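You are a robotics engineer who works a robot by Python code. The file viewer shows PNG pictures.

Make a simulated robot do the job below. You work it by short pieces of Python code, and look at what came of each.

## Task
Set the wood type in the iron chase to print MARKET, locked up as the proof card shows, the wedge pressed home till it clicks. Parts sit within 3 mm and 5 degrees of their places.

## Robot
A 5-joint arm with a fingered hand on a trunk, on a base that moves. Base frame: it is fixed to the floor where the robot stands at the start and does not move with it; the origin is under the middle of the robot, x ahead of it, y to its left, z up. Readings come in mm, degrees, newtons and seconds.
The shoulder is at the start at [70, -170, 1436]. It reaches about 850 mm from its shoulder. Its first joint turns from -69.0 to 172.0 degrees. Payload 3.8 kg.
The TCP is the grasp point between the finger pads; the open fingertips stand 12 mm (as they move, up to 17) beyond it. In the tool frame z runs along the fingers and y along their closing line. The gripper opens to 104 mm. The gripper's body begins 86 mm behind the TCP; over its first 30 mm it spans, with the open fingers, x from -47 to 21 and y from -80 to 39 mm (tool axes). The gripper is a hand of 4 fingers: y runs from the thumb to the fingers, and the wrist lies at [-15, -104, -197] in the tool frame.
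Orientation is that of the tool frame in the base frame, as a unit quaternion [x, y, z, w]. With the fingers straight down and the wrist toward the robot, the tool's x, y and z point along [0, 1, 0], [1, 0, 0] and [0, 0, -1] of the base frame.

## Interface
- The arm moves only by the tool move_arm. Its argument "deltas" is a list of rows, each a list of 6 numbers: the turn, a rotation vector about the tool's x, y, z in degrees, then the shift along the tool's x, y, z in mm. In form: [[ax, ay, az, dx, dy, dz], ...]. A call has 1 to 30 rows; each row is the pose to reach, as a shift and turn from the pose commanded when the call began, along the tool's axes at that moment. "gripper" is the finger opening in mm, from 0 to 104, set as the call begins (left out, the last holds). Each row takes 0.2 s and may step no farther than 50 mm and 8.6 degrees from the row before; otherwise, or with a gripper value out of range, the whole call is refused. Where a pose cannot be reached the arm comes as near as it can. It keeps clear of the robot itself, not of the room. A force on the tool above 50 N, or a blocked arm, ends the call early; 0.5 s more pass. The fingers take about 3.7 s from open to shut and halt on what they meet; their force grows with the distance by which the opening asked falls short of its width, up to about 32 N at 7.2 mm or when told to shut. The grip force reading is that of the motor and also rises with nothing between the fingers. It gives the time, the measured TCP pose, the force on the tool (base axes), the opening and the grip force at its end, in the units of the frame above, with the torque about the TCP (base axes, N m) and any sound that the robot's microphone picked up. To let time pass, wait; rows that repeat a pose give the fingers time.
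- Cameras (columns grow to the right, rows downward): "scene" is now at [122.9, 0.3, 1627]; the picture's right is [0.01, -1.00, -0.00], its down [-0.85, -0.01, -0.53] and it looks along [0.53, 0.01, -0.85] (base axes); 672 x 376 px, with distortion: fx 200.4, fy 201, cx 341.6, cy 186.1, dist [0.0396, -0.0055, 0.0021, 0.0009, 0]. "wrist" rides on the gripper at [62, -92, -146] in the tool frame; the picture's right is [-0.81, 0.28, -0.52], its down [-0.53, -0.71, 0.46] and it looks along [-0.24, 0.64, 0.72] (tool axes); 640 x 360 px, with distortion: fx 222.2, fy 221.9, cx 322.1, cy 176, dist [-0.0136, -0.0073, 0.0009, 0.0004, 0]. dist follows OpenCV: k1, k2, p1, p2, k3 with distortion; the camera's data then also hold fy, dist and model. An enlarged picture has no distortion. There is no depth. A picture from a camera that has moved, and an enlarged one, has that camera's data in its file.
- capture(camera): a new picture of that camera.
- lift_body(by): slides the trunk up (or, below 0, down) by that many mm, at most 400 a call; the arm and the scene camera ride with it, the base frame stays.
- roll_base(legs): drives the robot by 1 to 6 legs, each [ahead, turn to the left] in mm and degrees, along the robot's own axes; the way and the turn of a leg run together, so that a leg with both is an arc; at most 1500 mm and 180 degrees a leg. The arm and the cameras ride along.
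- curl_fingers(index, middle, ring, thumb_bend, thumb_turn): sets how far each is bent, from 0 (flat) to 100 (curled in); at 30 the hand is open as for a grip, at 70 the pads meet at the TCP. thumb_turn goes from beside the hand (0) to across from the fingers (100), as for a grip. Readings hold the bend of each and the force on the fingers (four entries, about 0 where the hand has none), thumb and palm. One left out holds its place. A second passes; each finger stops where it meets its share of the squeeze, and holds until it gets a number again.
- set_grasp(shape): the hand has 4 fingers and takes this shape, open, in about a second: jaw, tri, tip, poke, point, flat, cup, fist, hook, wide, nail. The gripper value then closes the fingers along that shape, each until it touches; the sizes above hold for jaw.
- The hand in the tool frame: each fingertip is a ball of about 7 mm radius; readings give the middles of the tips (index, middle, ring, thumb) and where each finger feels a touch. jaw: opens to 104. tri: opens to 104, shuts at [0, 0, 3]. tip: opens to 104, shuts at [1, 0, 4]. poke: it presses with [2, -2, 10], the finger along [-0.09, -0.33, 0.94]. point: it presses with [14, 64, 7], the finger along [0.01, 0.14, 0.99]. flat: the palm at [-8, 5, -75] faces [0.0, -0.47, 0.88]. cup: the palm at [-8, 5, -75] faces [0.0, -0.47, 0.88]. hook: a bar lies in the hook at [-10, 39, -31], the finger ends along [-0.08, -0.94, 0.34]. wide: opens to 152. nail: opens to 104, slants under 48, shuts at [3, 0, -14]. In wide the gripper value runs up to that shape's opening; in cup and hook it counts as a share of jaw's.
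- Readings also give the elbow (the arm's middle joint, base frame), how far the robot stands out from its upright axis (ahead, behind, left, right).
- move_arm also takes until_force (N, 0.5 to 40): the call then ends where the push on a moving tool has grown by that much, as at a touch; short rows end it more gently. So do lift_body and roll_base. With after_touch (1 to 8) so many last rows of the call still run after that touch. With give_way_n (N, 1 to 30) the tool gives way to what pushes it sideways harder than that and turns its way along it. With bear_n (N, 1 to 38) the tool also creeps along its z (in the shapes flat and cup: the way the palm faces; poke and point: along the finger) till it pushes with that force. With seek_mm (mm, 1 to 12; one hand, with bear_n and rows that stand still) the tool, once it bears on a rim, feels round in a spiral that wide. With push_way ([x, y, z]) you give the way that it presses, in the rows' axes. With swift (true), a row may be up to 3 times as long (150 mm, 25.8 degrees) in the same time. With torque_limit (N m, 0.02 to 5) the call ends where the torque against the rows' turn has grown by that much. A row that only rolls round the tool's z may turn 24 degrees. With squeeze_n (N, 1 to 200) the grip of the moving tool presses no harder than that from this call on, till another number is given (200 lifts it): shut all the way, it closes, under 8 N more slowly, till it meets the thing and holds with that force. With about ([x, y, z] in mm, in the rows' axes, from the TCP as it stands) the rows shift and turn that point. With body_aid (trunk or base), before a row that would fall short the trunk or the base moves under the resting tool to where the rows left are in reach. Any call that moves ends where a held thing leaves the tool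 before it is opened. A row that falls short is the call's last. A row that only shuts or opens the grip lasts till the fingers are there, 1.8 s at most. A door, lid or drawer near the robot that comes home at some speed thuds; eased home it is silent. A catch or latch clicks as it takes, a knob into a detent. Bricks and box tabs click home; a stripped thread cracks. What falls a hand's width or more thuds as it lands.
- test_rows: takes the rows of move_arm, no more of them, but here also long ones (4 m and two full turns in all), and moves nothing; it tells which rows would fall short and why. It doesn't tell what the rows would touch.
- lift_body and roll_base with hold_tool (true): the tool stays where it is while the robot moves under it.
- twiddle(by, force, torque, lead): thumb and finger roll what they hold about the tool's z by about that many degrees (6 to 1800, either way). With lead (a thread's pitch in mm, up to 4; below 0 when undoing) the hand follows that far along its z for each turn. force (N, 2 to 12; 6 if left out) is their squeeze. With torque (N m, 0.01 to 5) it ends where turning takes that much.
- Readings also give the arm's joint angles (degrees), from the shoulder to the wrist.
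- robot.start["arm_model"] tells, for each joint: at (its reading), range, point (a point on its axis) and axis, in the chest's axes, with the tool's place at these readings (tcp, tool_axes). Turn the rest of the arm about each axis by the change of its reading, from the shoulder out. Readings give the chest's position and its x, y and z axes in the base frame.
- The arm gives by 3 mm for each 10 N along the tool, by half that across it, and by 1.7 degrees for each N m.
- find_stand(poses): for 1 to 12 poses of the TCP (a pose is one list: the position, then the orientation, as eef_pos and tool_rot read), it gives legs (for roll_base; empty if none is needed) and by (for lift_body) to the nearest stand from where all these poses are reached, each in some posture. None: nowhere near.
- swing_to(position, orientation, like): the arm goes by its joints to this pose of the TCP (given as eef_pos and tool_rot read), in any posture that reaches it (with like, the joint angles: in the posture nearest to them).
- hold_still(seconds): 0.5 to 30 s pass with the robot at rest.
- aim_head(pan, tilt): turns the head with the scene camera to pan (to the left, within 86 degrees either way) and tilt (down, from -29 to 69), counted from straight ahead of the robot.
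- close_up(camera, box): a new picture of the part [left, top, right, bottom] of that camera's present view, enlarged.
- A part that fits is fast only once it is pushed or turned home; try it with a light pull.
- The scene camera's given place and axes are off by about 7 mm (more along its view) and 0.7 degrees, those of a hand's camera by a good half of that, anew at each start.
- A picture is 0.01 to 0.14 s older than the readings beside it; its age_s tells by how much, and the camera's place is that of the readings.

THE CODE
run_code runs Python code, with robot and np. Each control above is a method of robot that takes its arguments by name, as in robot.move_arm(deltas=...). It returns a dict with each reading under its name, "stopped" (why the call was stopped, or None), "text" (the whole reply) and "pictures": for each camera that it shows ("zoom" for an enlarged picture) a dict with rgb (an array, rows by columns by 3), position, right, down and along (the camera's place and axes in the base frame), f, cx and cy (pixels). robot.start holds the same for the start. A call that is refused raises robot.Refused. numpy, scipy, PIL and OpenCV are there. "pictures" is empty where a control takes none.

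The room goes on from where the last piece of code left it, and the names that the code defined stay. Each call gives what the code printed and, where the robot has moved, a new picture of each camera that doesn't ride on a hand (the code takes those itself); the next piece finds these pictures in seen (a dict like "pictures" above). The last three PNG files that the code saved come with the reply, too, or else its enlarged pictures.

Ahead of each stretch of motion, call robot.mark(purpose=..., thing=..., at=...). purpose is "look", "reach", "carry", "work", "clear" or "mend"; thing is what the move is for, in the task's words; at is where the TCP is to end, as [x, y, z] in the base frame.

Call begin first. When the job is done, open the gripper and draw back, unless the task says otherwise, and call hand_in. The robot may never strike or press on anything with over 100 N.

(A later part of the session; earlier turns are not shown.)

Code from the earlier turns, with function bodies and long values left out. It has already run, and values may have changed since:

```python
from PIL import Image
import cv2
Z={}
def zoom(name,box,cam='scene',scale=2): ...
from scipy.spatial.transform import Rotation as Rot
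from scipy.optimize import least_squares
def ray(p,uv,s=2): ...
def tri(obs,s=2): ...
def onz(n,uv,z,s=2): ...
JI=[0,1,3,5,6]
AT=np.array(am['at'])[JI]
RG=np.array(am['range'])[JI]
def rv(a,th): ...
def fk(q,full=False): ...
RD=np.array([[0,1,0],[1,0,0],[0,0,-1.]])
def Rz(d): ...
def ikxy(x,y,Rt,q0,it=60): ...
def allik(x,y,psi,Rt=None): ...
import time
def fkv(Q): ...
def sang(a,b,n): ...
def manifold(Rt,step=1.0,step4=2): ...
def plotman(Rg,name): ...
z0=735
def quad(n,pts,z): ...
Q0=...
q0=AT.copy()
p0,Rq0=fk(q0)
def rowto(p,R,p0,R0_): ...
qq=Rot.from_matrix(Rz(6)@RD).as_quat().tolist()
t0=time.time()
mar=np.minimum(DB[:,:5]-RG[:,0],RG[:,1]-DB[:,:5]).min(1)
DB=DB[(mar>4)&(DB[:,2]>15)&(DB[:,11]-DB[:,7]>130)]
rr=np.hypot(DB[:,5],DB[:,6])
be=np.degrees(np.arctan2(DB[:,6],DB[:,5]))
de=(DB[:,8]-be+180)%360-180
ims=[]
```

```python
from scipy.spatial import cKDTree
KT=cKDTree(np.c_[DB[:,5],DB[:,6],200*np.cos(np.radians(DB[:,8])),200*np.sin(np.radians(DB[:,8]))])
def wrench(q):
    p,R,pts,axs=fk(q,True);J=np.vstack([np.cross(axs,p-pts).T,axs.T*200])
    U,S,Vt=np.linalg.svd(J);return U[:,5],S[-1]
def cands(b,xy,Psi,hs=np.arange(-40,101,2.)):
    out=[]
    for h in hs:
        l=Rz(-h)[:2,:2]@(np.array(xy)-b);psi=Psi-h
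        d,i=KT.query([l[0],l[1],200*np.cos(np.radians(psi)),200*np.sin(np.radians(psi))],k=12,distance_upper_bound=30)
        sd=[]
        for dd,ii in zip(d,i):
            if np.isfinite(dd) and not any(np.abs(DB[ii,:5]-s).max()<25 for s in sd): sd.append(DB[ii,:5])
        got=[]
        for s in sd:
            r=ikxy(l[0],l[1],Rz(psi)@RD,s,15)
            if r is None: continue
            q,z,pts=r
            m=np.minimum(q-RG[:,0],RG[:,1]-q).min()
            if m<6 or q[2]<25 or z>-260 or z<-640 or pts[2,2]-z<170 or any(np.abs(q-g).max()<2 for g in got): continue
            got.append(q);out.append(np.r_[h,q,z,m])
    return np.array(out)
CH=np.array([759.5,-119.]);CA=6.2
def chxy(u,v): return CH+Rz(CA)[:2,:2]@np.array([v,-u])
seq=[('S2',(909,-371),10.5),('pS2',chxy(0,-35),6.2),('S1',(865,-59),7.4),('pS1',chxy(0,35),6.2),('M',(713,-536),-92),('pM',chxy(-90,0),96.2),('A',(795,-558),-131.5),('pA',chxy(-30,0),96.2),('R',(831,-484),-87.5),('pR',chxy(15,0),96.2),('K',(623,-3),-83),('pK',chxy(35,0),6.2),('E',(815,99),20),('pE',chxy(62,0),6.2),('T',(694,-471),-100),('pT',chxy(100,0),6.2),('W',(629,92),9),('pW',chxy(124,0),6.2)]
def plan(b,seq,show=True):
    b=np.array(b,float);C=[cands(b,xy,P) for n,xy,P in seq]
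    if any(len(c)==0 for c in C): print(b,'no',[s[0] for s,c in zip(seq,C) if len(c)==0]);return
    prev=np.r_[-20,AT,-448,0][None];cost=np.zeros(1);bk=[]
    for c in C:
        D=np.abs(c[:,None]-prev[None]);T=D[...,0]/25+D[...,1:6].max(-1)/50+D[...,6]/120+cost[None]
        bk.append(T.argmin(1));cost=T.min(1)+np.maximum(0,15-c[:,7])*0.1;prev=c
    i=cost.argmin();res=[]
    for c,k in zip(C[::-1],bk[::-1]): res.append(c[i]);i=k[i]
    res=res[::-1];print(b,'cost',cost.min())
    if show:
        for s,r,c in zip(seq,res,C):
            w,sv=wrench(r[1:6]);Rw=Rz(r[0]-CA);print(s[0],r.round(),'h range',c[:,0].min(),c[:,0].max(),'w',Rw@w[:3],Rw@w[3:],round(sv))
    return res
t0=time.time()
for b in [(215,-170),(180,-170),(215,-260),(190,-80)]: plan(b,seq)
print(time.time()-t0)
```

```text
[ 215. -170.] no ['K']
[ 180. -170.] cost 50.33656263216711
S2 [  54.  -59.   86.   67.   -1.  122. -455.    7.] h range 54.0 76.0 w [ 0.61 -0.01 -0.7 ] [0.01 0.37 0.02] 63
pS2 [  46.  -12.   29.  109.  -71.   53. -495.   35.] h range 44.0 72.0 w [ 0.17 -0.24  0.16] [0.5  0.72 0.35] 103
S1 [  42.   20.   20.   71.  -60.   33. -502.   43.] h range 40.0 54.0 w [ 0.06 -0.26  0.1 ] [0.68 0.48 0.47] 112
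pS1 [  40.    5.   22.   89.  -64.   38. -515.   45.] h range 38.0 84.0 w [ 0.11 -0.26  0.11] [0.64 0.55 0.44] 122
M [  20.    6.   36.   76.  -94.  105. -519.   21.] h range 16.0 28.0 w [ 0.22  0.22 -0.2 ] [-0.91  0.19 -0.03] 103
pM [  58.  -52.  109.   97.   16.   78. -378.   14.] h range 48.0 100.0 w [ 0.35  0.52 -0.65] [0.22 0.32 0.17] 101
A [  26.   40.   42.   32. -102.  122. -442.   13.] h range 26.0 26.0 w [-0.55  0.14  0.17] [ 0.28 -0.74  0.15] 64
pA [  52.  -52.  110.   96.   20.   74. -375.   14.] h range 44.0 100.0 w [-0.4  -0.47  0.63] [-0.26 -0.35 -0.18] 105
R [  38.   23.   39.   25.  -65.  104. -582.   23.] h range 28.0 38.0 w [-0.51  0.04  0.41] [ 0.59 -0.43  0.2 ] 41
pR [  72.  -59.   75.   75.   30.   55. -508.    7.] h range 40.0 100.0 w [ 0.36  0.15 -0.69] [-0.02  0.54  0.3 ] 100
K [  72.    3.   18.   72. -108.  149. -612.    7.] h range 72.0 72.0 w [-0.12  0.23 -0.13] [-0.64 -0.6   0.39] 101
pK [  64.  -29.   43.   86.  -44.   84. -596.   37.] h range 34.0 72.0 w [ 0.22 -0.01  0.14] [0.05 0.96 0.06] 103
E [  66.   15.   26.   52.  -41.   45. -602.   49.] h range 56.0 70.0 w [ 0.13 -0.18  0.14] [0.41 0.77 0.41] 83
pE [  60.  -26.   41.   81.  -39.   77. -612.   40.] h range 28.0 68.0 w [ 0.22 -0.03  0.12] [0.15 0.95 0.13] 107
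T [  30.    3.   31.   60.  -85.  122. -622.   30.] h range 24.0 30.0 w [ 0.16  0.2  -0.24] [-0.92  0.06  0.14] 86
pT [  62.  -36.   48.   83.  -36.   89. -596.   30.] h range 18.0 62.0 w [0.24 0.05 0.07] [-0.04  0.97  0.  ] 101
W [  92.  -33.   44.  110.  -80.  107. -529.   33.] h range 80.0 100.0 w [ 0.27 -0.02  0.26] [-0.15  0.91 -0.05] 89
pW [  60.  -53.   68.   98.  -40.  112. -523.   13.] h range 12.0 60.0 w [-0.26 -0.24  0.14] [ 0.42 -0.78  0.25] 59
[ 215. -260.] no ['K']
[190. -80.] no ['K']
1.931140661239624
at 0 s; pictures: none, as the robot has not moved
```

```python
print('card',tri([('s0',(977,244)),('w0',(829,122))]),tri([('s0',(1166,230)),('w0',(1033,300))]))
print('punch',onz('s0',(742,280),733),'owl',onz('s0',(682,250),733))
seq=[('S2',(909,-371),10.5),('pS2',chxy(0,-35),6.2),('S1',(865,-59),7.4),('pS1',chxy(0,35),6.2),('M',(720,-536),-92),('pM',chxy(-88,-7),96.2),('A',(795,-558),-131.5),('pA',chxy(-30,0),96.2),('R',(831,-484),-87.5),('pR',chxy(10,0),96.2),('K',(623,-3),7),('pK',chxy(50,0),96.2),('E',(815,99),20),('pE',chxy(70,0),6.2),('T',(694,-471),-100),('pT',chxy(100,0),6.2),('W',(629,92),9),('pW',chxy(124,0),6.2)]
for b in [(200,-220),(190,-190),(210,-260),(170,-220)]: plan(b,seq,b==(200,-220))
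for n,xy,P in seq:
    if n in('pA','pK','pE'):
        print(n)
        for r in cands(np.array([200,-220.]),xy,P,np.arange(20,115,5.)):
            w,sv=wrench(r[1:6]);Rw=Rz(r[0]-CA);print('  ',r.round(),'w',Rw@w[:3],Rw@w[3:],round(sv))
```

```text
card (array([ 877.45, -666.38,  983.78]), [2.0, 2.0]) (array([  916.52, -1100.46,   986.64]), [7.5, 7.5])
punch [1010.74 -167.87  733.  ] owl [1141.27   17.06  733.  ]
[ 200. -220.] cost 52.463432386379466
S2 [  58.  -59.   82.   73.  -10.  122. -481.    7.] h range 56.0 80.0 w [ 0.53  0.12 -0.68] [-0.2   0.43 -0.1 ] 58
pS2 [  58.  -20.   37.  114.  -76.   71. -487.   30.] h range 54.0 82.0 w [ 0.22 -0.19  0.2 ] [0.31 0.85 0.22] 91
S1 [  50.   16.   25.   79.  -66.   42. -489.   48.] h range 50.0 66.0 w [ 0.09 -0.27  0.12] [0.62 0.58 0.43] 116
pS1 [  50.   -2.   28.   97.  -70.   51. -503.   45.] h range 48.0 92.0 w [ 0.15 -0.25  0.15] [0.54 0.69 0.37] 114
M [  24.    1.   34.   82.  -97.  111. -534.   18.] h range 22.0 30.0 w [ 0.17  0.26 -0.2 ] [-0.93  0.08  0.04] 109
pM [  64.  -52.  105.  101.    9.   79. -395.   14.] h range 52.0 100.0 w [ 0.25  0.57 -0.72] [0.14 0.25 0.13] 97
A [  26.   35.   35.   31.  -98.  129. -508.   17.] h range 24.0 26.0 w [-0.51  0.07  0.23] [ 0.45 -0.69  0.05] 54
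pA [  56.  -51.  110.  101.   14.   78. -375.   15.] h range 48.0 100.0 w [ 0.32  0.55 -0.66] [0.22 0.3  0.16] 100
R [  42.   19.   36.   26.  -64.  112. -621.   24.] h range 30.0 42.0 w [-0.45 -0.02  0.44] [ 0.7  -0.31  0.13] 39
pR [  74.  -58.   77.   82.   22.   58. -507.    8.] h range 44.0 100.0 w [ 0.31  0.26 -0.72] [-0.11  0.48  0.27] 97
K [  94.  -46.   48.  121.  -84.  120. -506.   20.] h range 80.0 100.0 w [0.3  0.05 0.26] [-0.28  0.86 -0.15] 74
pK [  72.  -59.   76.   79.   26.   55. -511.    7.] h range 40.0 100.0 w [ 0.33  0.2  -0.71] [-0.06  0.51  0.28] 98
E [  72.   12.   29.   61.  -49.   52. -575.   52.] h range 64.0 80.0 w [ 0.14 -0.18  0.15] [0.35 0.82 0.37] 95
pE [  58.  -23.   39.   93.  -52.   73. -575.   43.] h range 38.0 72.0 w [ 0.21 -0.08  0.16] [0.22 0.92 0.17] 102
T [  30.   -2.   29.   80. -101.  125. -573.   14.] h range 28.0 34.0 w [ 0.1   0.27 -0.19] [-0.92 -0.01  0.17] 110
pT [  64.  -37.   49.   94.  -47.   92. -569.   29.] h range 32.0 64.0 w [0.23 0.05 0.12] [-0.07  0.96 -0.02] 90
W [  98.  -29.   41.  105.  -81.  108. -545.   34.] h range 86.0 100.0 w [ 0.27 -0.03  0.25] [-0.16  0.91 -0.06] 98
pW [  64.  -45.   57.   98.  -46.  102. -547.   21.] h range 26.0 64.0 w [0.24 0.13 0.06] [-0.25  0.92 -0.14] 76
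[ 190. -190.] cost 52.50470346259038
[ 210. -260.] cost 53.33025461990518
[ 170. -220.] cost 52.359661907675324
pA
   [  50.  -46.  120.  104.   16.   85. -315.   20.] w [-0.34 -0.62  0.53] [-0.28 -0.33 -0.19] 102
   [  55.  -51.  111.  101.   14.   79. -367.   15.] w [-0.33 -0.56  0.64] [-0.23 -0.3  -0.16] 100
   [  60.  -54.  103.   98.   13.   74. -406.   12.] w [ 0.31  0.51 -0.72] [0.15 0.3  0.15] 100
   [  65.  -56.   95.   94.   14.   69. -440.   10.] w [ 0.3   0.45 -0.75] [0.05 0.32 0.17] 100
   [  70.  -57.   87.   90.   15.   66. -469.    9.] w [ 0.3   0.39 -0.76] [-0.05  0.37  0.2 ] 99
   [  75.  -57.   80.   85.   17.   62. -496.    9.] w [ 0.29  0.33 -0.74] [-0.14  0.43  0.24] 96
   [  80.  -57.   73.   80.   20.   59. -520.    9.] w [ 0.29  0.27 -0.7 ] [-0.21  0.48  0.28] 93
   [  85.  -57.   66.   74.   24.   57. -543.    9.] w [ 0.29  0.21 -0.64] [-0.26  0.54  0.32] 89
   [  90.  -55.   60.   67.   28.   55. -564.   11.] w [ 0.29  0.15 -0.59] [-0.28  0.58  0.35] 84
   [  95.  -54.   54.   58.   32.   53. -583.   12.] w [ 0.31  0.11 -0.54] [-0.28  0.62  0.38] 78
   [ 100.  -51.   48.   49.   38.   51. -600.   15.] w [ 0.33  0.06 -0.5 ] [-0.25  0.65  0.39] 69
   [ 105.  -48.   43.   37.   45.   50. -614.   18.] w [ 0.38  0.   -0.48] [-0.15  0.67  0.4 ] 59
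pK
   [  40.  -43.  125.  103.   25.   82. -280.   22.] w [-0.44 -0.58  0.41] [-0.32 -0.39 -0.22] 109
   [  45.  -49.  116.  100.   21.   76. -343.   17.] w [-0.42 -0.51  0.56] [-0.3  -0.35 -0.18] 106
   [  50.  -53.  108.   97.   20.   70. -388.   13.] w [ 0.4   0.45 -0.66] [0.25 0.34 0.17] 105
   [  55.  -56.  100.   94.   20.   66. -423.   10.] w [ 0.38  0.4  -0.71] [0.18 0.36 0.17] 105
   [  60.  -58.   93.   90.   21.   62. -453.    8.] w [ 0.36  0.34 -0.74] [0.1  0.39 0.2 ] 104
   [  65.  -59.   85.   86.   22.   59. -479.    7.] w [ 0.35  0.28 -0.75] [0.03 0.44 0.23] 102
   [  70.  -59.   78.   81.   25.   56. -502.    7.] w [ 0.33  0.22 -0.73] [-0.04  0.49  0.27] 99
   [  75.  -59.   72.   76.   27.   54. -523.    7.] w [ 0.32  0.17 -0.69] [-0.09  0.54  0.31] 96
   [  80.  -59.   65.   70.   31.   52. -542.    7.] w [ 0.32  0.11 -0.64] [-0.13  0.58  0.34] 91
   [  85.  -58.   59.   63.   35.   50. -560.    8.] w [ 0.32  0.07 -0.59] [-0.15  0.62  0.37] 86
   [  90.  -56.   53.   55.   39.   48. -576.   10.] w [ 0.33  0.02 -0.55] [-0.14  0.65  0.39] 79
   [  95.  -54.   48.   46.   45.   47. -589.   12.] w [ 0.35 -0.03 -0.51] [-0.11  0.67  0.4 ] 70
   [ 100.  -51.   43.   35.   51.   46. -599.   15.] w [ 0.39 -0.08 -0.48] [-0.01  0.68  0.39] 60
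pE
   [  40.   -5.   24.  102.  -68.   42. -505.   42.] w [ 0.14 -0.26  0.13] [0.6  0.6  0.41] 113
   [  45.   -9.   28.   97.  -61.   50. -539.   47.] w [ 0.16 -0.21  0.14] [0.52 0.71 0.36] 111
   [  50.  -14.   32.   94.  -56.   58. -560.   50.] w [ 0.18 -0.17  0.15] [0.42 0.8  0.3 ] 108
   [  55.  -19.   36.   93.  -53.   67. -572.   47.] w [ 0.2  -0.12  0.16] [0.3  0.88 0.23] 105
   [  60.  -26.   41.   93.  -51.   77. -576.   40.] w [ 0.22 -0.06  0.16] [0.16 0.94 0.14] 100
   [  65.  -33.   46.   94.  -50.   89. -572.   33.] w [0.23 0.01 0.15] [-0.    0.96  0.02] 93
   [  70.  -43.   54.   98.  -50.  104. -556.   23.] w [0.22 0.1  0.12] [-0.23  0.93 -0.13] 81
at 0 s; pictures: none, as the robot has not moved
```

```python
S=robot.start;LOG=[S]
def upd(r,show=True):
    global S
    S=r;LOG.append({k:v for k,v in r.items() if k!='pictures'})
    if show:
        p,R=pose();e=Rot.from_matrix(R@RD.T).as_euler('ZYX',degrees=True)
        print('t',r['time'],'p',p,'ypr',e,'q',qj(),'F',r['ft_force'],'w',r['width'],'base',r['robot x, y, heading'],'stop:',r['stopped'],{k:v for k,v in r.items() if k not in robot.start})
    return r
def pose(r=None):
    r=r or S;return np.array(r['eef_pos'],float),Rot.from_quat(r['tool_rot']).as_matrix()
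def qj(r=None): return np.array((r or S)['joint angles'],float)[JI]
def chest(r=None):
    r=r or S;return np.array(r['chest position'],float),Rot.from_matrix(np.array(r['chest axes']).T).as_matrix()
def wfk(q,r=None):
    c,C=chest(r);p,R=fk(q);return c+C@p,C@R
robot.mark(purpose='reach',thing='strip',at=[865,-59,760])
r=upd(robot.roll_base(legs=[[0,-47.7],[296,0],[0,105.7]]));print(r['text'])
r=upd(robot.aim_head(pan=-48,tilt=50));print(r['text'])
print(wfk(qj())[0]-pose()[0])
```

```text
t 8.5 p [ 860.9 -221.9  986.6] ypr [57.73  0.08 -0.14] q [-53.   88.5  82.2   7.8  88.5] F [-0.6, -0.1, -0.2] w 103.4 base [200.3, -223.1, 57.8] stop: None {}
time: 8.5
eef_pos: [860.9, -221.9, 986.6]
tool_rot: [0.278, 0.961, -0.001, 0.001]
ft_force: [-0.6, -0.1, -0.2]
moment: [0.01, 0.01, -0.01]
width: 103.4
grip_force: 0.0
shape: jaw
bend: [30.0, 30.0, 30.0, 30.0, 97.0]
finger forces: [0.1, 0.0, 0.1, 0.0, 0.1, 0.1]
fingertips: [[6.5, 58.4, 3.1], [-10.7, 59.7, 4.3], [-27.9, 59.2, 0.7], [0.3, -59.5, 1.6]]
joint angles: [-53.0, 88.5, 0.0, 82.2, 0.0, 7.8, 88.5]
elbow: [673.2, -422.1, 1407.1]
trunk travel left (down, up): [-889.0, 51.0]
robot x, y, heading: [200.3, -223.1, 57.8]
stands out: [427.0, 272.0, 309.0, 617.0]
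chest position: [198.2, -220.0, 1437.2]
chest axes: [[0.533, 0.8461, -0.0003], [-0.8461, 0.533, 0.0002], [0.0003, 0.0001, 1.0]]
head pan, tilt: [0.6, 58.2]
t 10.1 p [ 860.8 -224.4  987.8] ypr [57.59 -0.03 -0.11] q [-53.   88.5  82.3   7.6  88.5] F [0.8, 0.0, -0.5] w 103.4 base [200.3, -223.1, 57.7] stop: None {}
time: 10.1
eef_pos: [860.8, -224.4, 987.8]
tool_rot: [0.279, 0.96, 0.0, 0.001]
ft_force: [0.8, 0.0, -0.5]
moment: [0.01, 0.02, 0.03]
width: 103.4
grip_force: 0.0
shape: jaw
bend: [30.0, 30.0, 30.0, 30.0, 97.0]
finger forces: [0.0, 0.0, 0.0, 0.0, 0.1, 0.1]
fingertips: [[6.5, 58.4, 3.1], [-10.7, 59.7, 4.3], [-27.9, 59.2, 0.7], [0.3, -59.5, 1.6]]
joint angles: [-53.0, 88.5, 0.0, 82.3, 0.0, 7.6, 88.5]
elbow: [675.2, -424.4, 1407.3]
trunk travel left (down, up): [-889.0, 51.0]
robot x, y, heading: [200.3, -223.1, 57.7]
stands out: [427.0, 272.0, 309.0, 616.0]
chest position: [198.1, -220.4, 1437.2]
chest axes: [[0.5341, 0.8454, 0.0], [-0.8454, 0.5341, 0.0003], [0.0003, -0.0001, 1.0]]
head pan, tilt: [-48.0, 49.9]
[-1.05  0.45  0.88]
at 10 s; pictures: scene
```

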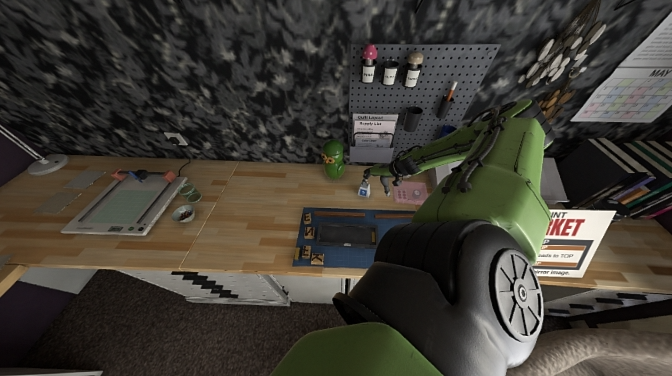

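```python
def cap(name,cam='wrist',save=True):
    p=robot.capture(camera=cam)['pictures'][cam];Z[name]=p;p['cam']=cam;p['S']=LOG[-1]
    if save: Image.fromarray((255*(cv2.resize(p['rgb'],None,fx=2,fy=2,interpolation=cv2.INTER_CUBIC)/255.)**0.7).astype(np.uint8)).save(name+'.png')
    return p
def zoom(name,box,cam='scene',save=True):
    p=robot.close_up(camera=cam,box=[float(b) for b in box])['pictures']['zoom']; Z[name]=p;p['cam']=cam;p['S']=LOG[-1]
    if save: Image.fromarray((255*(cv2.resize(p['rgb'],None,fx=2,fy=2,interpolation=cv2.INTER_CUBIC)/255.)**0.65).astype(np.uint8)).save(name+'.png')
    return p
for k in Z: Z[k]['cam']='wrist' if k[0]=='w' else 'scene';Z[k]['S']=LOG[0]
cap('w1');zoom('s1',[285,200,395,272]);
```

```text
at 10 s; pictures: w1.png, s1.png
```

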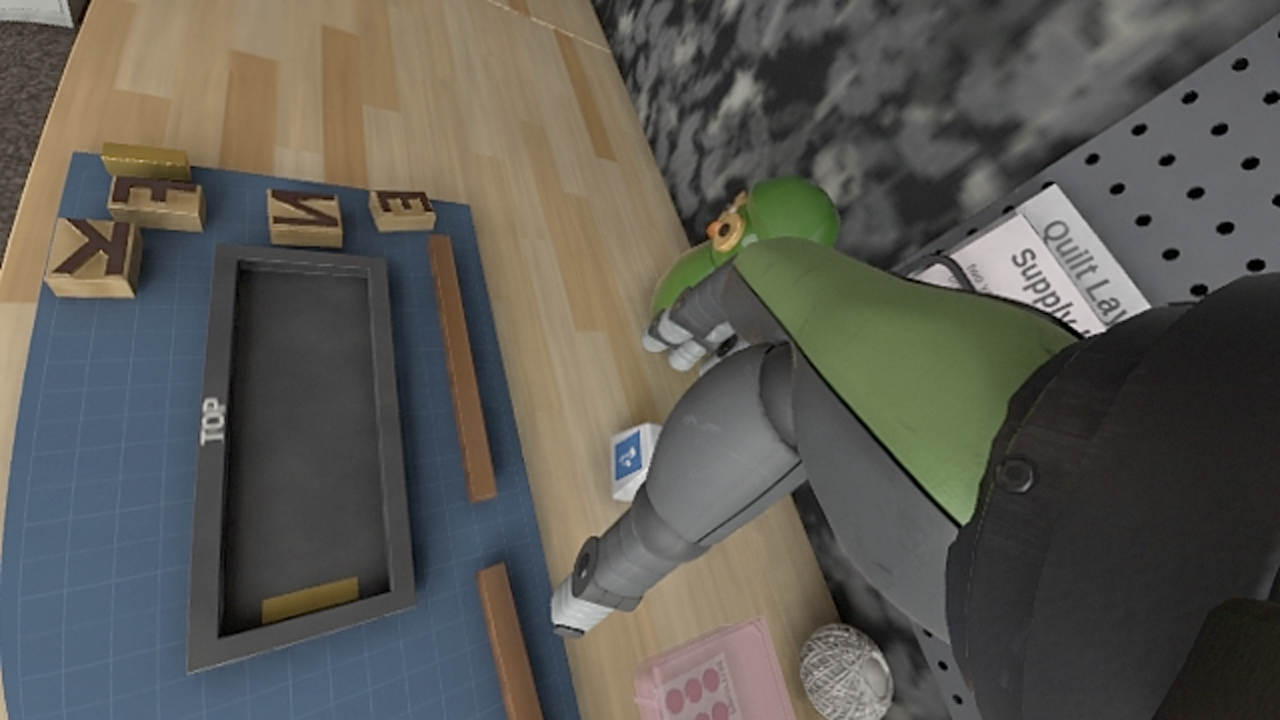

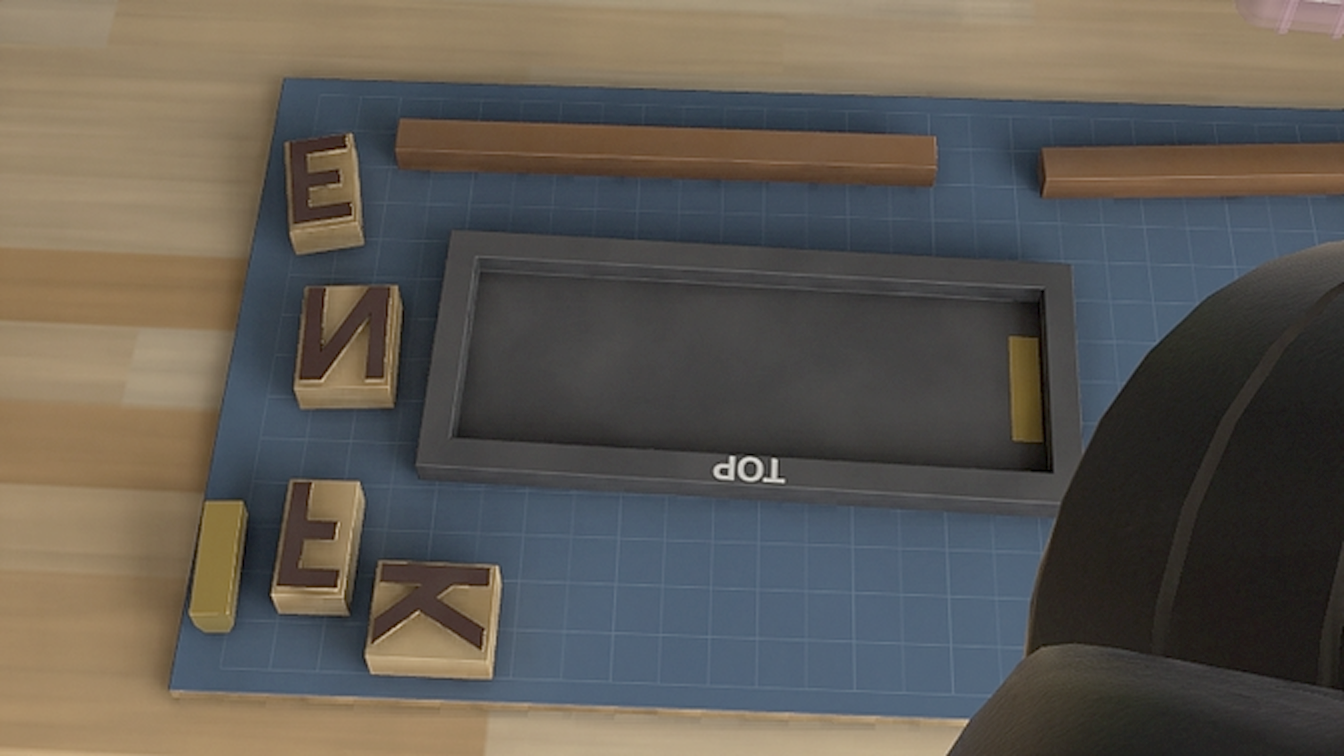

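```python
zoom('w1a',[80,235,290,350],'wrist');zoom('w1b',[95,85,245,165],'wrist');zoom('w1c',[5,62,140,155],'wrist');
```

```text
at 10 s; pictures: w1a.png, w1b.png, w1c.png
```

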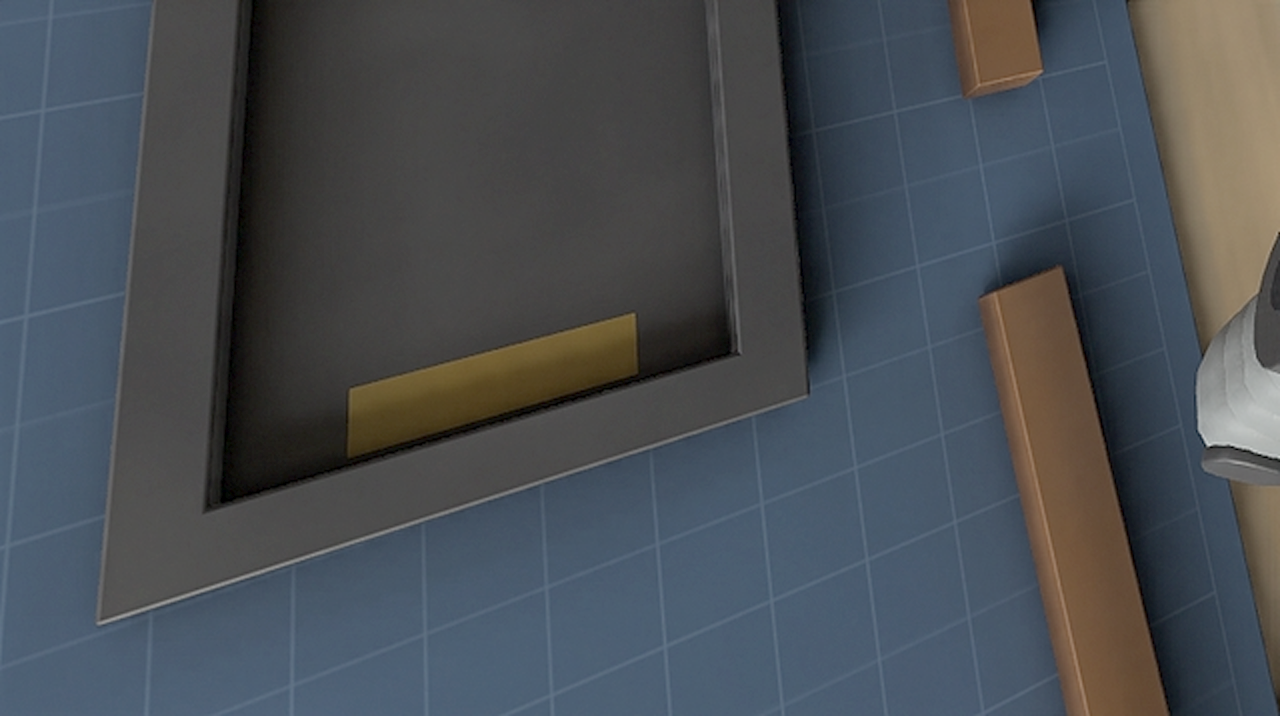

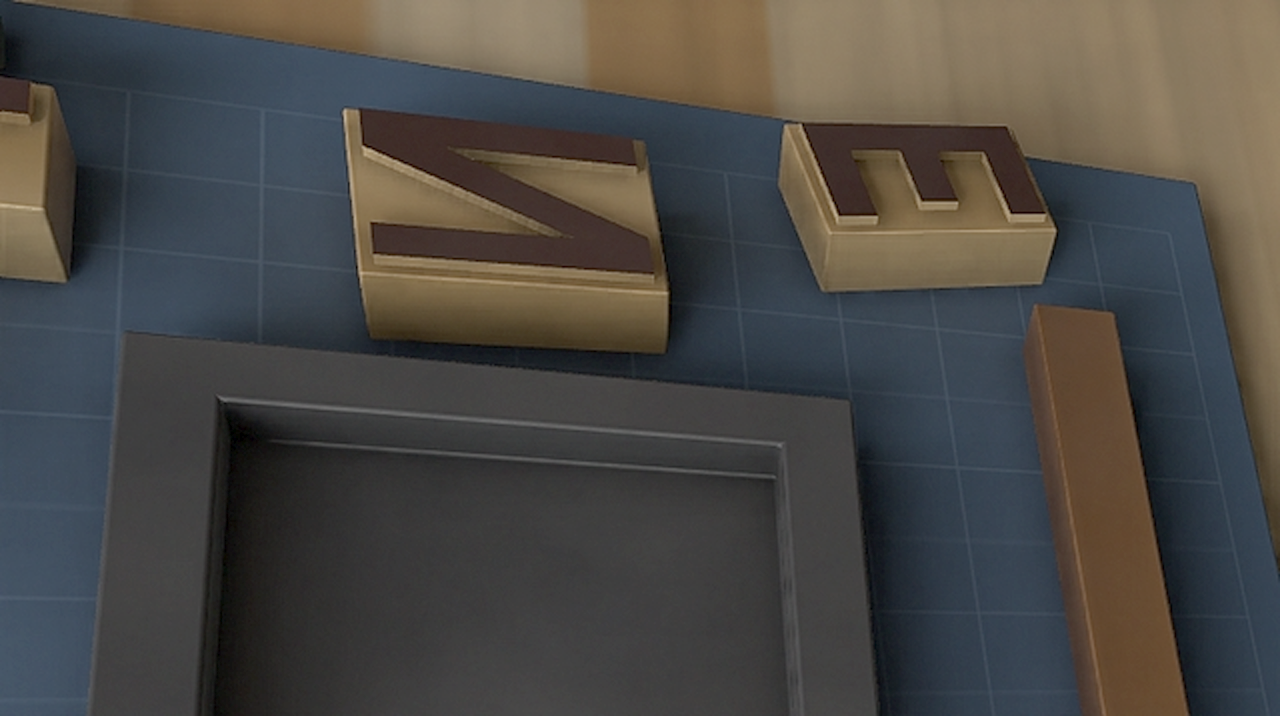

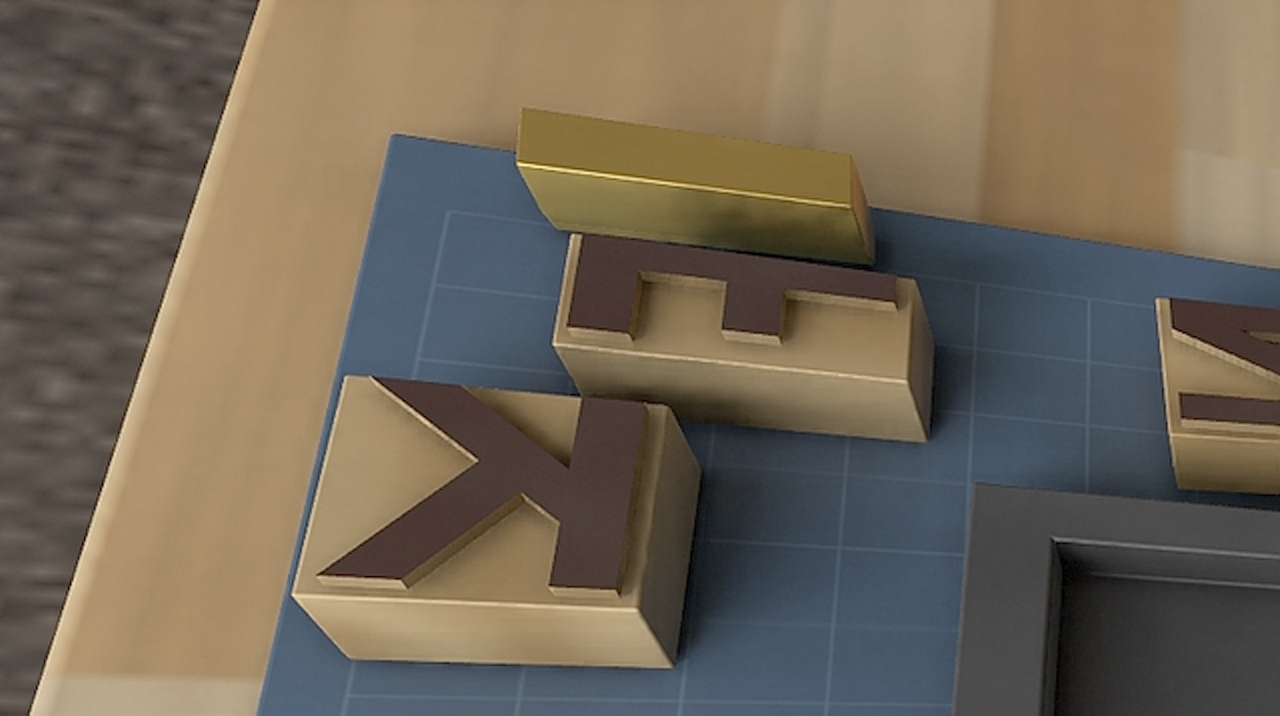

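```python
# model: boxes  x,y,yaw,l (along yaw),w,h
P={'z0':733.,'LL':51.,'LH':20.,'SL':263.,'SW':17.,'SH':18.,'CHH':15.,'CF':3.,'WH':20.,'zero':0.}
OB={}
def addo(n,x,y,a,l,w,h):
    P[n+'.x']=x;P[n+'.y']=y;P[n+'.a']=a;d=[]
    for k,v in zip('lwh',(l,w,h)):
        if isinstance(v,str): d.append(v)
        else: P[n+'.'+k]=v;d.append(n+'.'+k)
    OB[n]=(n,*d)
addo('E',814.6,99.4,20,'LL',33,'LH');addo('N',738,66,10,'LL',44,'LH');addo('F',645,53,7,'LL',31,'LH');addo('K',623,-3,7,40,'LL','LH');addo('W',629,92,9,49,16,'WH')
addo('S1',865,-59,7.4,'SW','SL','SH');addo('S2',909,-371,10.5,'SW','SL','SH');addo('in',759.5,-119,6.2,90,266,'CHH')
P['out.l']=117.5;P['out.w']=293;OB['out']=('in','out.l','out.w','CHH');addo('yel',773,-242,6.2,51,13,'CF')
addo('R',831,-484,2.5,'LL',38.5,'LH');addo('A',795,-558,-41,'LL',44,'LH');addo('M',713,-536,-2,'LL',51,'LH');addo('T',694,-471,-11,35,'LL','LH');addo('P',914,-540,10,'LL',34,'LH');addo('mat',778,-242,7.6,306,733,'zero')
CN={'FL':(1,1),'FR':(1,-1),'NR':(-1,-1),'NL':(-1,1)}
def corner(P,o,c):
    n,l,w,h=OB[o];sx,sy=CN[c[:2]];a=np.radians(P[n+'.a']);ca,sa=np.cos(a),np.sin(a);u=sx*P[l]/2;v=sy*P[w]/2
    return np.array([P[n+'.x']+ca*u-sa*v,P[n+'.y']+sa*u+ca*v,P['z0']+(0 if c[2:]=='b' else P[h])])
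for c in('scene','wrist'):
    for k in range(6):P[f'{c}{k}']=0.
def camof(P,n):
    p=Z[n];c=p['cam']
    if 'Rm' not in p: p['Rm']=Rot.from_matrix(np.array([p['right'],p['down'],p['along']]).T).as_matrix()
    R=p['Rm'];o=np.array(p['position'])+R@[P[c+'3'],P[c+'4'],P[c+'5']];R=R@Rot.from_rotvec([P[c+'0'],P[c+'1'],P[c+'2']],degrees=True).as_matrix()
    g=p.get('grp')
    if g:
        Rg=Rz(P[g+'.a']);b=np.array(p['S']['chest position']);o=Rg@(o-b)+b+[P[g+'.x'],P[g+'.y'],0];R=Rg@R
    return o,R
def proj(n,X,cam=None,s=2):
    o,R=cam or camof(P,n);p=Z[n];Y=(np.atleast_2d(X)-o)@R;x=Y[:,0]/Y[:,2];y=Y[:,1]/Y[:,2]
    if 'dist' in p:
        k1,k2,p1,p2,k3=p['dist'];r2=x*x+y*y;k=1+k1*r2+k2*r2*r2
        x,y=x*k+2*p1*x*y+p2*(r2+2*x*x),y*k+p1*(r2+2*y*y)+2*p2*x*y
    return (np.c_[x*p['f']+p['cx'],y*p.get('fy',p['f'])+p['cy']]+0.5)*s-0.5
OBS=[]
def ob(n,o,**k):
    for c,uv in k.items(): OBS.append((n,o,c,np.array(uv,float)))
for o,(n,pts,h) in Q0.items(): ob(n,o,**dict(zip(['FL','FR','NR','NL'],pts)))
ob('L','mat',FL=(308,76),NL=(363,722));ob('R','mat',FR=(698,73),NR=(980,621));ob('wR','mat',FR=(887,221),NR=(785,680))
ob('C','S2',FL=(929,73),NL=(944,111),NLb=(935,146));ob('R','S2',FR=(544,104),NR=(559,133));ob('C','S1',FR=(779,78),NR=(788,115),NRb=(782,149),FL=(6,149),NL=(9,190))
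ob('R','M',NLb=(689,592),NRb=(813,596));ob('R','T',NLb=(530,607),NRb=(657,627));ob('R','R',NLb=(523,365),NRb=(610,364));ob('R','A',NLb=(667,394),NRb=(761,448))
ob('wR','M',NLb=(528,471),NRb=(645,556),FL=(607,363),NR=(671,523),FR=(718,446),NL=(552,437));ob('wR','T',NLb=(349,367),NRb=(463,470),FR=(544,387),NR=(486,432),NL=(367,329))
ob('wR','R',NLb=(544,235),NRb=(626,293),FL=(606,138),FR=(686,194),NL=(563,201),NR=(648,259));ob('wR','A',FL=(775,313),NL=(678,312),FR=(822,402),NR=(724,406),NLb=(655,347),FRb=(797,435))
ob('wR','S2',FR=(736,107),NRb=(711,157))
ob('wC','out',NR=(803,481),NRb=(798,520),FR=(971,342));ob('wC','in',NR=(784,434),FR=(920,328));ob('wC','yel',FL=(842,351),NL=(763,411));ob('wC','S1',NR=(866,171),NRb=(860,217),FR=(889,154));ob('wC','S2',FL=(1019,254),NL=(1000,270),NLb=(991,313))
ob('s1','mat',FL=(284,78),NL=(170,690));ob('s1','out',FL=(451,230),FR=(1072,264),NL=(417,463));ob('s1','in',FL=(476,256),FR=(1045,289),NR=(1054,473),NL=(451,437))
ob('s1','yel',FL=(1009,336),FR=(1038,338),NR=(1043,443),NL=(1012,441));ob('s1','S1',FL=(399,118),FR=(936,136),NR=(937,166),NL=(395,149),NRb=(934,186));ob('s1','S2',FL=(1041,147),NL=(1044,177),NLb=(1041,197))
ob('s1','K',FL=(377,560),FR=(502,565),NR=(495,659),NL=(364,654),NRb=(493,680),NLb=(368,674));ob('s1','W',FL=(205,501),FR=(244,501),NR=(229,616),NL=(189,615));ob('s1','E',FL=(285,142),FR=(353,133),NR=(363,226),NL=(290,235))
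ob('w1a','out',NR=(97,626),FR=(808,396));ob('w1a','in',NR=(203,513),FR=(741,354));ob('w1a','yel',NL=(349,388),FL=(636,313),FR=(638,373),NR=(347,458));ob('w1a','S1',NR=(979,85),FR=(1043,71),NRb=(965,98));ob('w1a','S2',FL=(1062,266),NL=(994,291),NLb=(979,298))
ob('w1b','out',NL=(125,331),FL=(850,400));ob('w1b','in',NL=(217,396),FL=(786,442));ob('w1b','mat',FL=(1196,183));ob('w1b','S1',NL=(1035,305),FL=(1114,313))
ob('w1b','N',NL=(343,109),FL=(644,141),FR=(669,291),NR=(360,272),NRb=(371,338),FRb=(666,353));ob('w1b','E',NL=(784,124),NR=(830,232),FR=(1057,229),NRb=(823,292),FRb=(1044,284))
ob('w1c','mat',FL=(1196,183)) if 0 else None
ob('w1c','mat',NL=(392,134));ob('w1c','W',NL=(523,108),FL=(851,155),FR=(851,206),NR=(516,162));ob('w1c','F',NL=(571,234),FL=(915,279),FR=(907,381),NR=(553,345),FRb=(927,442))
ob('w1c','K',NL=(345,376),FL=(667,405),FR=(638,609),NR=(292,596),NRb=(349,659),FRb=(674,668));ob('w1c','out',NL=(974,483))
PRI={f'{c}{k}':(0,s) for c,a,t in(('scene',.7,7),('wrist',.4,4)) for k,s in enumerate([a]*3+[t]*3)}
def newgrp(g,names,sx=3,sa=.3):
    for k,s in zip('xya',(sx,sx,sa)): P[f'{g}.{k}']=0.;PRI[f'{g}.{k}']=(0,s)
    for n in names: Z[n]['grp']=g
newgrp('g0',['L','R','C','wR','wC','s0','w0'])
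def bundle(keys,obs,show=True):
    names=sorted({o[0] for o in obs});by={n:[o for o in obs if o[0]==n] for n in names}
    def res(x,parts=False):
        Pp=dict(P);Pp.update(zip(keys,x));out=[]
        for n in names: out.append((proj(n,np.array([corner(Pp,o[1],o[2]) for o in by[n]]),camof(Pp,n))-np.array([o[3] for o in by[n]])).ravel())
        if parts: return out
        return np.r_[np.concatenate(out),[(Pp[k]-PRI[k][0])/PRI[k][1] for k in keys if k in PRI]]
    s=least_squares(res,[P[k] for k in keys],loss='soft_l1',x_scale='jac');P.update(zip(keys,map(float,s.x)))
    if show: print({n:round(float(np.sqrt((r**2).mean())),2) for n,r in zip(names,res(s.x,True))})
    return s
bundle([k for k in P if k!='zero'],OBS)
print({k:round(v,2) for k,v in P.items()})
```

```text
{'C': 0.92, 'L': 1.31, 'R': 1.09, 's1': 1.43, 'w1a': 0.58, 'w1b': 1.0, 'w1c': 0.83, 'wC': 1.16, 'wR': 1.15}
{'z0': 752.28, 'LL': 49.49, 'LH': 19.69, 'SL': 256.34, 'SW': 17.05, 'SH': 17.19, 'CHH': 14.99, 'CF': 3.36, 'WH': 20.14, 'zero': 0.0, 'E.x': 794.82, 'E.y': 82.86, 'E.a': 19.11, 'E.w': 31.77, 'N.x': 720.38, 'N.y': 50.56, 'N.a': 10.33, 'N.w': 41.54, 'F.x': 629.27, 'F.y': 39.04, 'F.a': 7.34, 'F.w': 29.74, 'K.x': 607.37, 'K.y': -16.13, 'K.a': 7.09, 'K.l': 39.43, 'W.x': 614.41, 'W.y': 77.44, 'W.a': 9.38, 'W.l': 47.45, 'W.w': 15.78, 'S1.x': 843.66, 'S1.y': -72.17, 'S1.a': 7.1, 'S2.x': 883.9, 'S2.y': -376.25, 'S2.a': 10.12, 'in.x': 739.89, 'in.y': -129.5, 'in.a': 5.72, 'in.l': 88.41, 'in.w': 259.57, 'out.l': 114.17, 'out.w': 285.56, 'yel.x': 752.0, 'yel.y': -249.7, 'yel.a': 5.5, 'yel.l': 50.02, 'yel.w': 12.87, 'R.x': 806.83, 'R.y': -485.99, 'R.a': 2.08, 'R.w': 37.46, 'A.x': 770.95, 'A.y': -557.95, 'A.a': -41.12, 'A.w': 43.27, 'M.x': 692.14, 'M.y': -536.39, 'M.a': -2.2, 'M.w': 49.23, 'T.x': 673.45, 'T.y':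 -472.21, 'T.a': -11.03, 'T.l': 35.51, 'P.x': 887.9, 'P.y': -541.46, 'P.a': 9.6, 'P.w': 33.38, 'mat.x': 758.03, 'mat.y': -250.63, 'mat.a': 7.17, 'mat.l': 297.97, 'mat.w': 715.19, 'scene0': -0.15, 'scene1': 0.34, 'scene2': 0.39, 'scene3': 6.48, 'scene4': 2.81, 'scene5': 2.46, 'wrist0': 0.1, 'wrist1': 0.02, 'wrist2': -0.2, 'wrist3': 4.0, 'wrist4': -1.91, 'wrist5': 0.93, 'g0.x': 0.61, 'g0.y': -1.21, 'g0.a': 0.07}
at 10 s; pictures: none, as the robot has not moved
```

```python
def rows_q(q0,qs,mm=35,dg=6.5,nmin=1):
    p0,R0_=fk(q0);path=[np.array(q0,float)]+[np.array(q,float) for q in qs]
    dense=np.vstack([np.linspace(a,b,60,endpoint=False) for a,b in zip(path[:-1],path[1:])]+[path[-1][None]])
    p,R,_,_=fkv(dense);d=np.maximum(np.linalg.norm(np.diff(p,axis=0),axis=1)/mm,np.degrees((Rot.from_matrix(R[:-1]).inv()*Rot.from_matrix(R[1:])).magnitude())/dg)
    d=np.maximum(d,np.abs(np.diff(dense,axis=0)).max(1)/(dg*1.2));s=np.r_[0,np.cumsum(d+1e-9)];n=max(nmin,int(np.ceil(s[-1])))
    if n>=5:
        w=np.ones(n+1);w[0]=w[-1]=0.5;u=np.cumsum(w)/w.sum()
    else: u=np.arange(1,n+1)/n
    Q=np.array([np.interp(u*s[-1],s,dense[:,j]) for j in range(5)]).T
    return [rowto(*fk(q),p0,R0_) for q in Q],Q
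def goq(qs,mm=35,dg=6.5,nmin=1,force=False,**kw):
    if np.ndim(qs)==1: qs=[qs]
    rows,Q=rows_q(qj(),qs,mm,dg,nmin)
    if len(rows)>30:
        k=len(rows)//2;t=robot.test_rows(deltas=rows[:k])['text']
        if not t.startswith('every') and not force: raise RuntimeError(t)
        upd(robot.move_arm(deltas=rows[:k],**kw));return goq(list(Q[k:]),mm,dg,force=force,**kw)
    t=robot.test_rows(deltas=rows)['text']
    if not t.startswith('every') and not force: raise RuntimeError(t)
    return upd(robot.move_arm(deltas=rows,**kw))
def solve(xy,Psi,seed,h=None,Rg=np.eye(3)):
    c,C=chest()
    if h is not None: C=Rz(h)
    l=C.T@(np.r_[xy[:2],c[2]-450]-c);r=ikxy(l[0],l[1],C.T@Rz(Psi)@RD@Rg,seed)
    return r[0],r[1]
def heading(): C=chest()[1];return np.degrees(np.arctan2(C[1,0],C[0,0]))
def lift(dz,**kw): return upd(robot.lift_body(by=float(dz),**kw))
def liftto(z,**kw): return lift(z-pose()[0][2],**kw)
def oxy(n): return np.array([P[n+'.x'],P[n+'.y']])
def hand(): print('tips',S['fingertips'],'bend',S['bend'],'ff',S['finger forces'],'grip',S['grip_force'],'M',S['moment'])
q,z=solve(oxy('S2')+Rz(10)[:2,1]*2,10.1,[-59,82,73,-10,122]);print(q,z)
robot.mark(purpose='reach',thing='strip',at=[885,-374,770])
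upd(robot.set_grasp(shape='tri'));hand()
r=goq(q,gripper=42);hand();print(r['text'],r['pictures'].keys());print(wfk(qj())[0]-pose()[0])
```

```text
[-56.77  77.54  76.23 -13.31 117.26] -497.7510419619599
t 11.0 p [ 860.8 -224.4  987.8] ypr [57.59 -0.03 -0.11] q [-53.   88.5  82.3   7.6  88.5] F [0.6, -0.7, -0.3] w 102.1 base [200.3, -223.1, 57.7] stop: None {}
tips [[9.2, 57.3, 3.3], [-9.9, 59.0, 4.4], [-24.5, -8.0, -51.6], [0.3, -59.5, 1.6]] bend [31.0, 30.0, 93.0, 30.0, 97.0] ff [0.0, 0.1, 0.0, 0.1, 0.0, 0.1] grip 0.0 M [-0.02, -0.01, -0.01]
t 13.3 p [ 885.  -374.1  937.6] ypr [10.23  0.01 -0.16] q [-56.7  77.5  76.4 -13.5 117. ] F [-1.2, 0.5, 0.5] w 42.7 base [200.3, -223.1, 57.7] stop: None {"joints allow a turn about the tool's z of": [0.0, 0.0]}
tips [[8.8, 28.1, 4.2], [-8.9, 28.4, 3.1], [-25.4, -6.8, -55.2], [-0.1, -28.8, 2.4]] bend [54.0, 54.0, 95.0, 53.0, 100.0] ff [0.1, 0.0, 0.1, 0.0, 0.0, 0.1] grip 0.0 M [0.02, 0.0, 0.01]
time: 13.3
eef_pos: [885.0, -374.1, 937.6]
tool_rot: [0.641, 0.767, -0.001, 0.001]
ft_force: [-1.2, 0.5, 0.5]
moment: [0.02, 0.0, 0.01]
width: 42.7
grip_force: 0.0
shape: tri
bend: [54.0, 54.0, 95.0, 53.0, 100.0]
finger forces: [0.1, 0.0, 0.1, 0.0, 0.0, 0.1]
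fingertips: [[8.8, 28.1, 4.2], [-8.9, 28.4, 3.1], [-25.4, -6.8, -55.2], [-0.1, -28.8, 2.4]]
joint angles: [-56.7, 77.5, 0.0, 76.4, 0.0, -13.5, 117.0]
elbow: [637.0, -466.3, 1372.3]
joints allow a turn about the tool's z of: [0.0, 0.0]
trunk travel left (down, up): [-889.0, 51.0]
robot x, y, heading: [200.3, -223.1, 57.7]
stands out: [286.0, 272.0, 309.0, 721.0]
chest position: [198.1, -220.3, 1437.2]
chest axes: [[0.5341, 0.8454, -0.0001], [-0.8454, 0.5341, 0.0003], [0.0003, -0.0001, 1.0]]
head pan, tilt: [-48.0, 49.9] dict_keys([])
[-1.87  0.7   1.47]
at 13 s; pictures: scene
```

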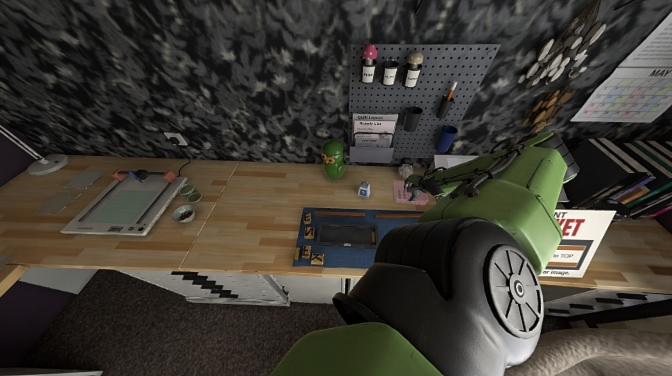

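```python
cap('w2');zoom('w2a',[40,60,330,240],'wrist');zoom('w2b',[250,200,540,360],'wrist',False)
lift(-125)
cap('w3');
```

```text
t 15.3 p [ 883.8 -374.3  813.2] ypr [10.3  -0.06 -0.25] q [-56.8  77.6  76.4 -13.5 117. ] F [-0.6, -0.1, -0.5] w 42.7 base [200.3, -223.1, 57.7] stop: None {}
at 15 s; pictures: scene, w2.png, w2a.png, w3.png
```

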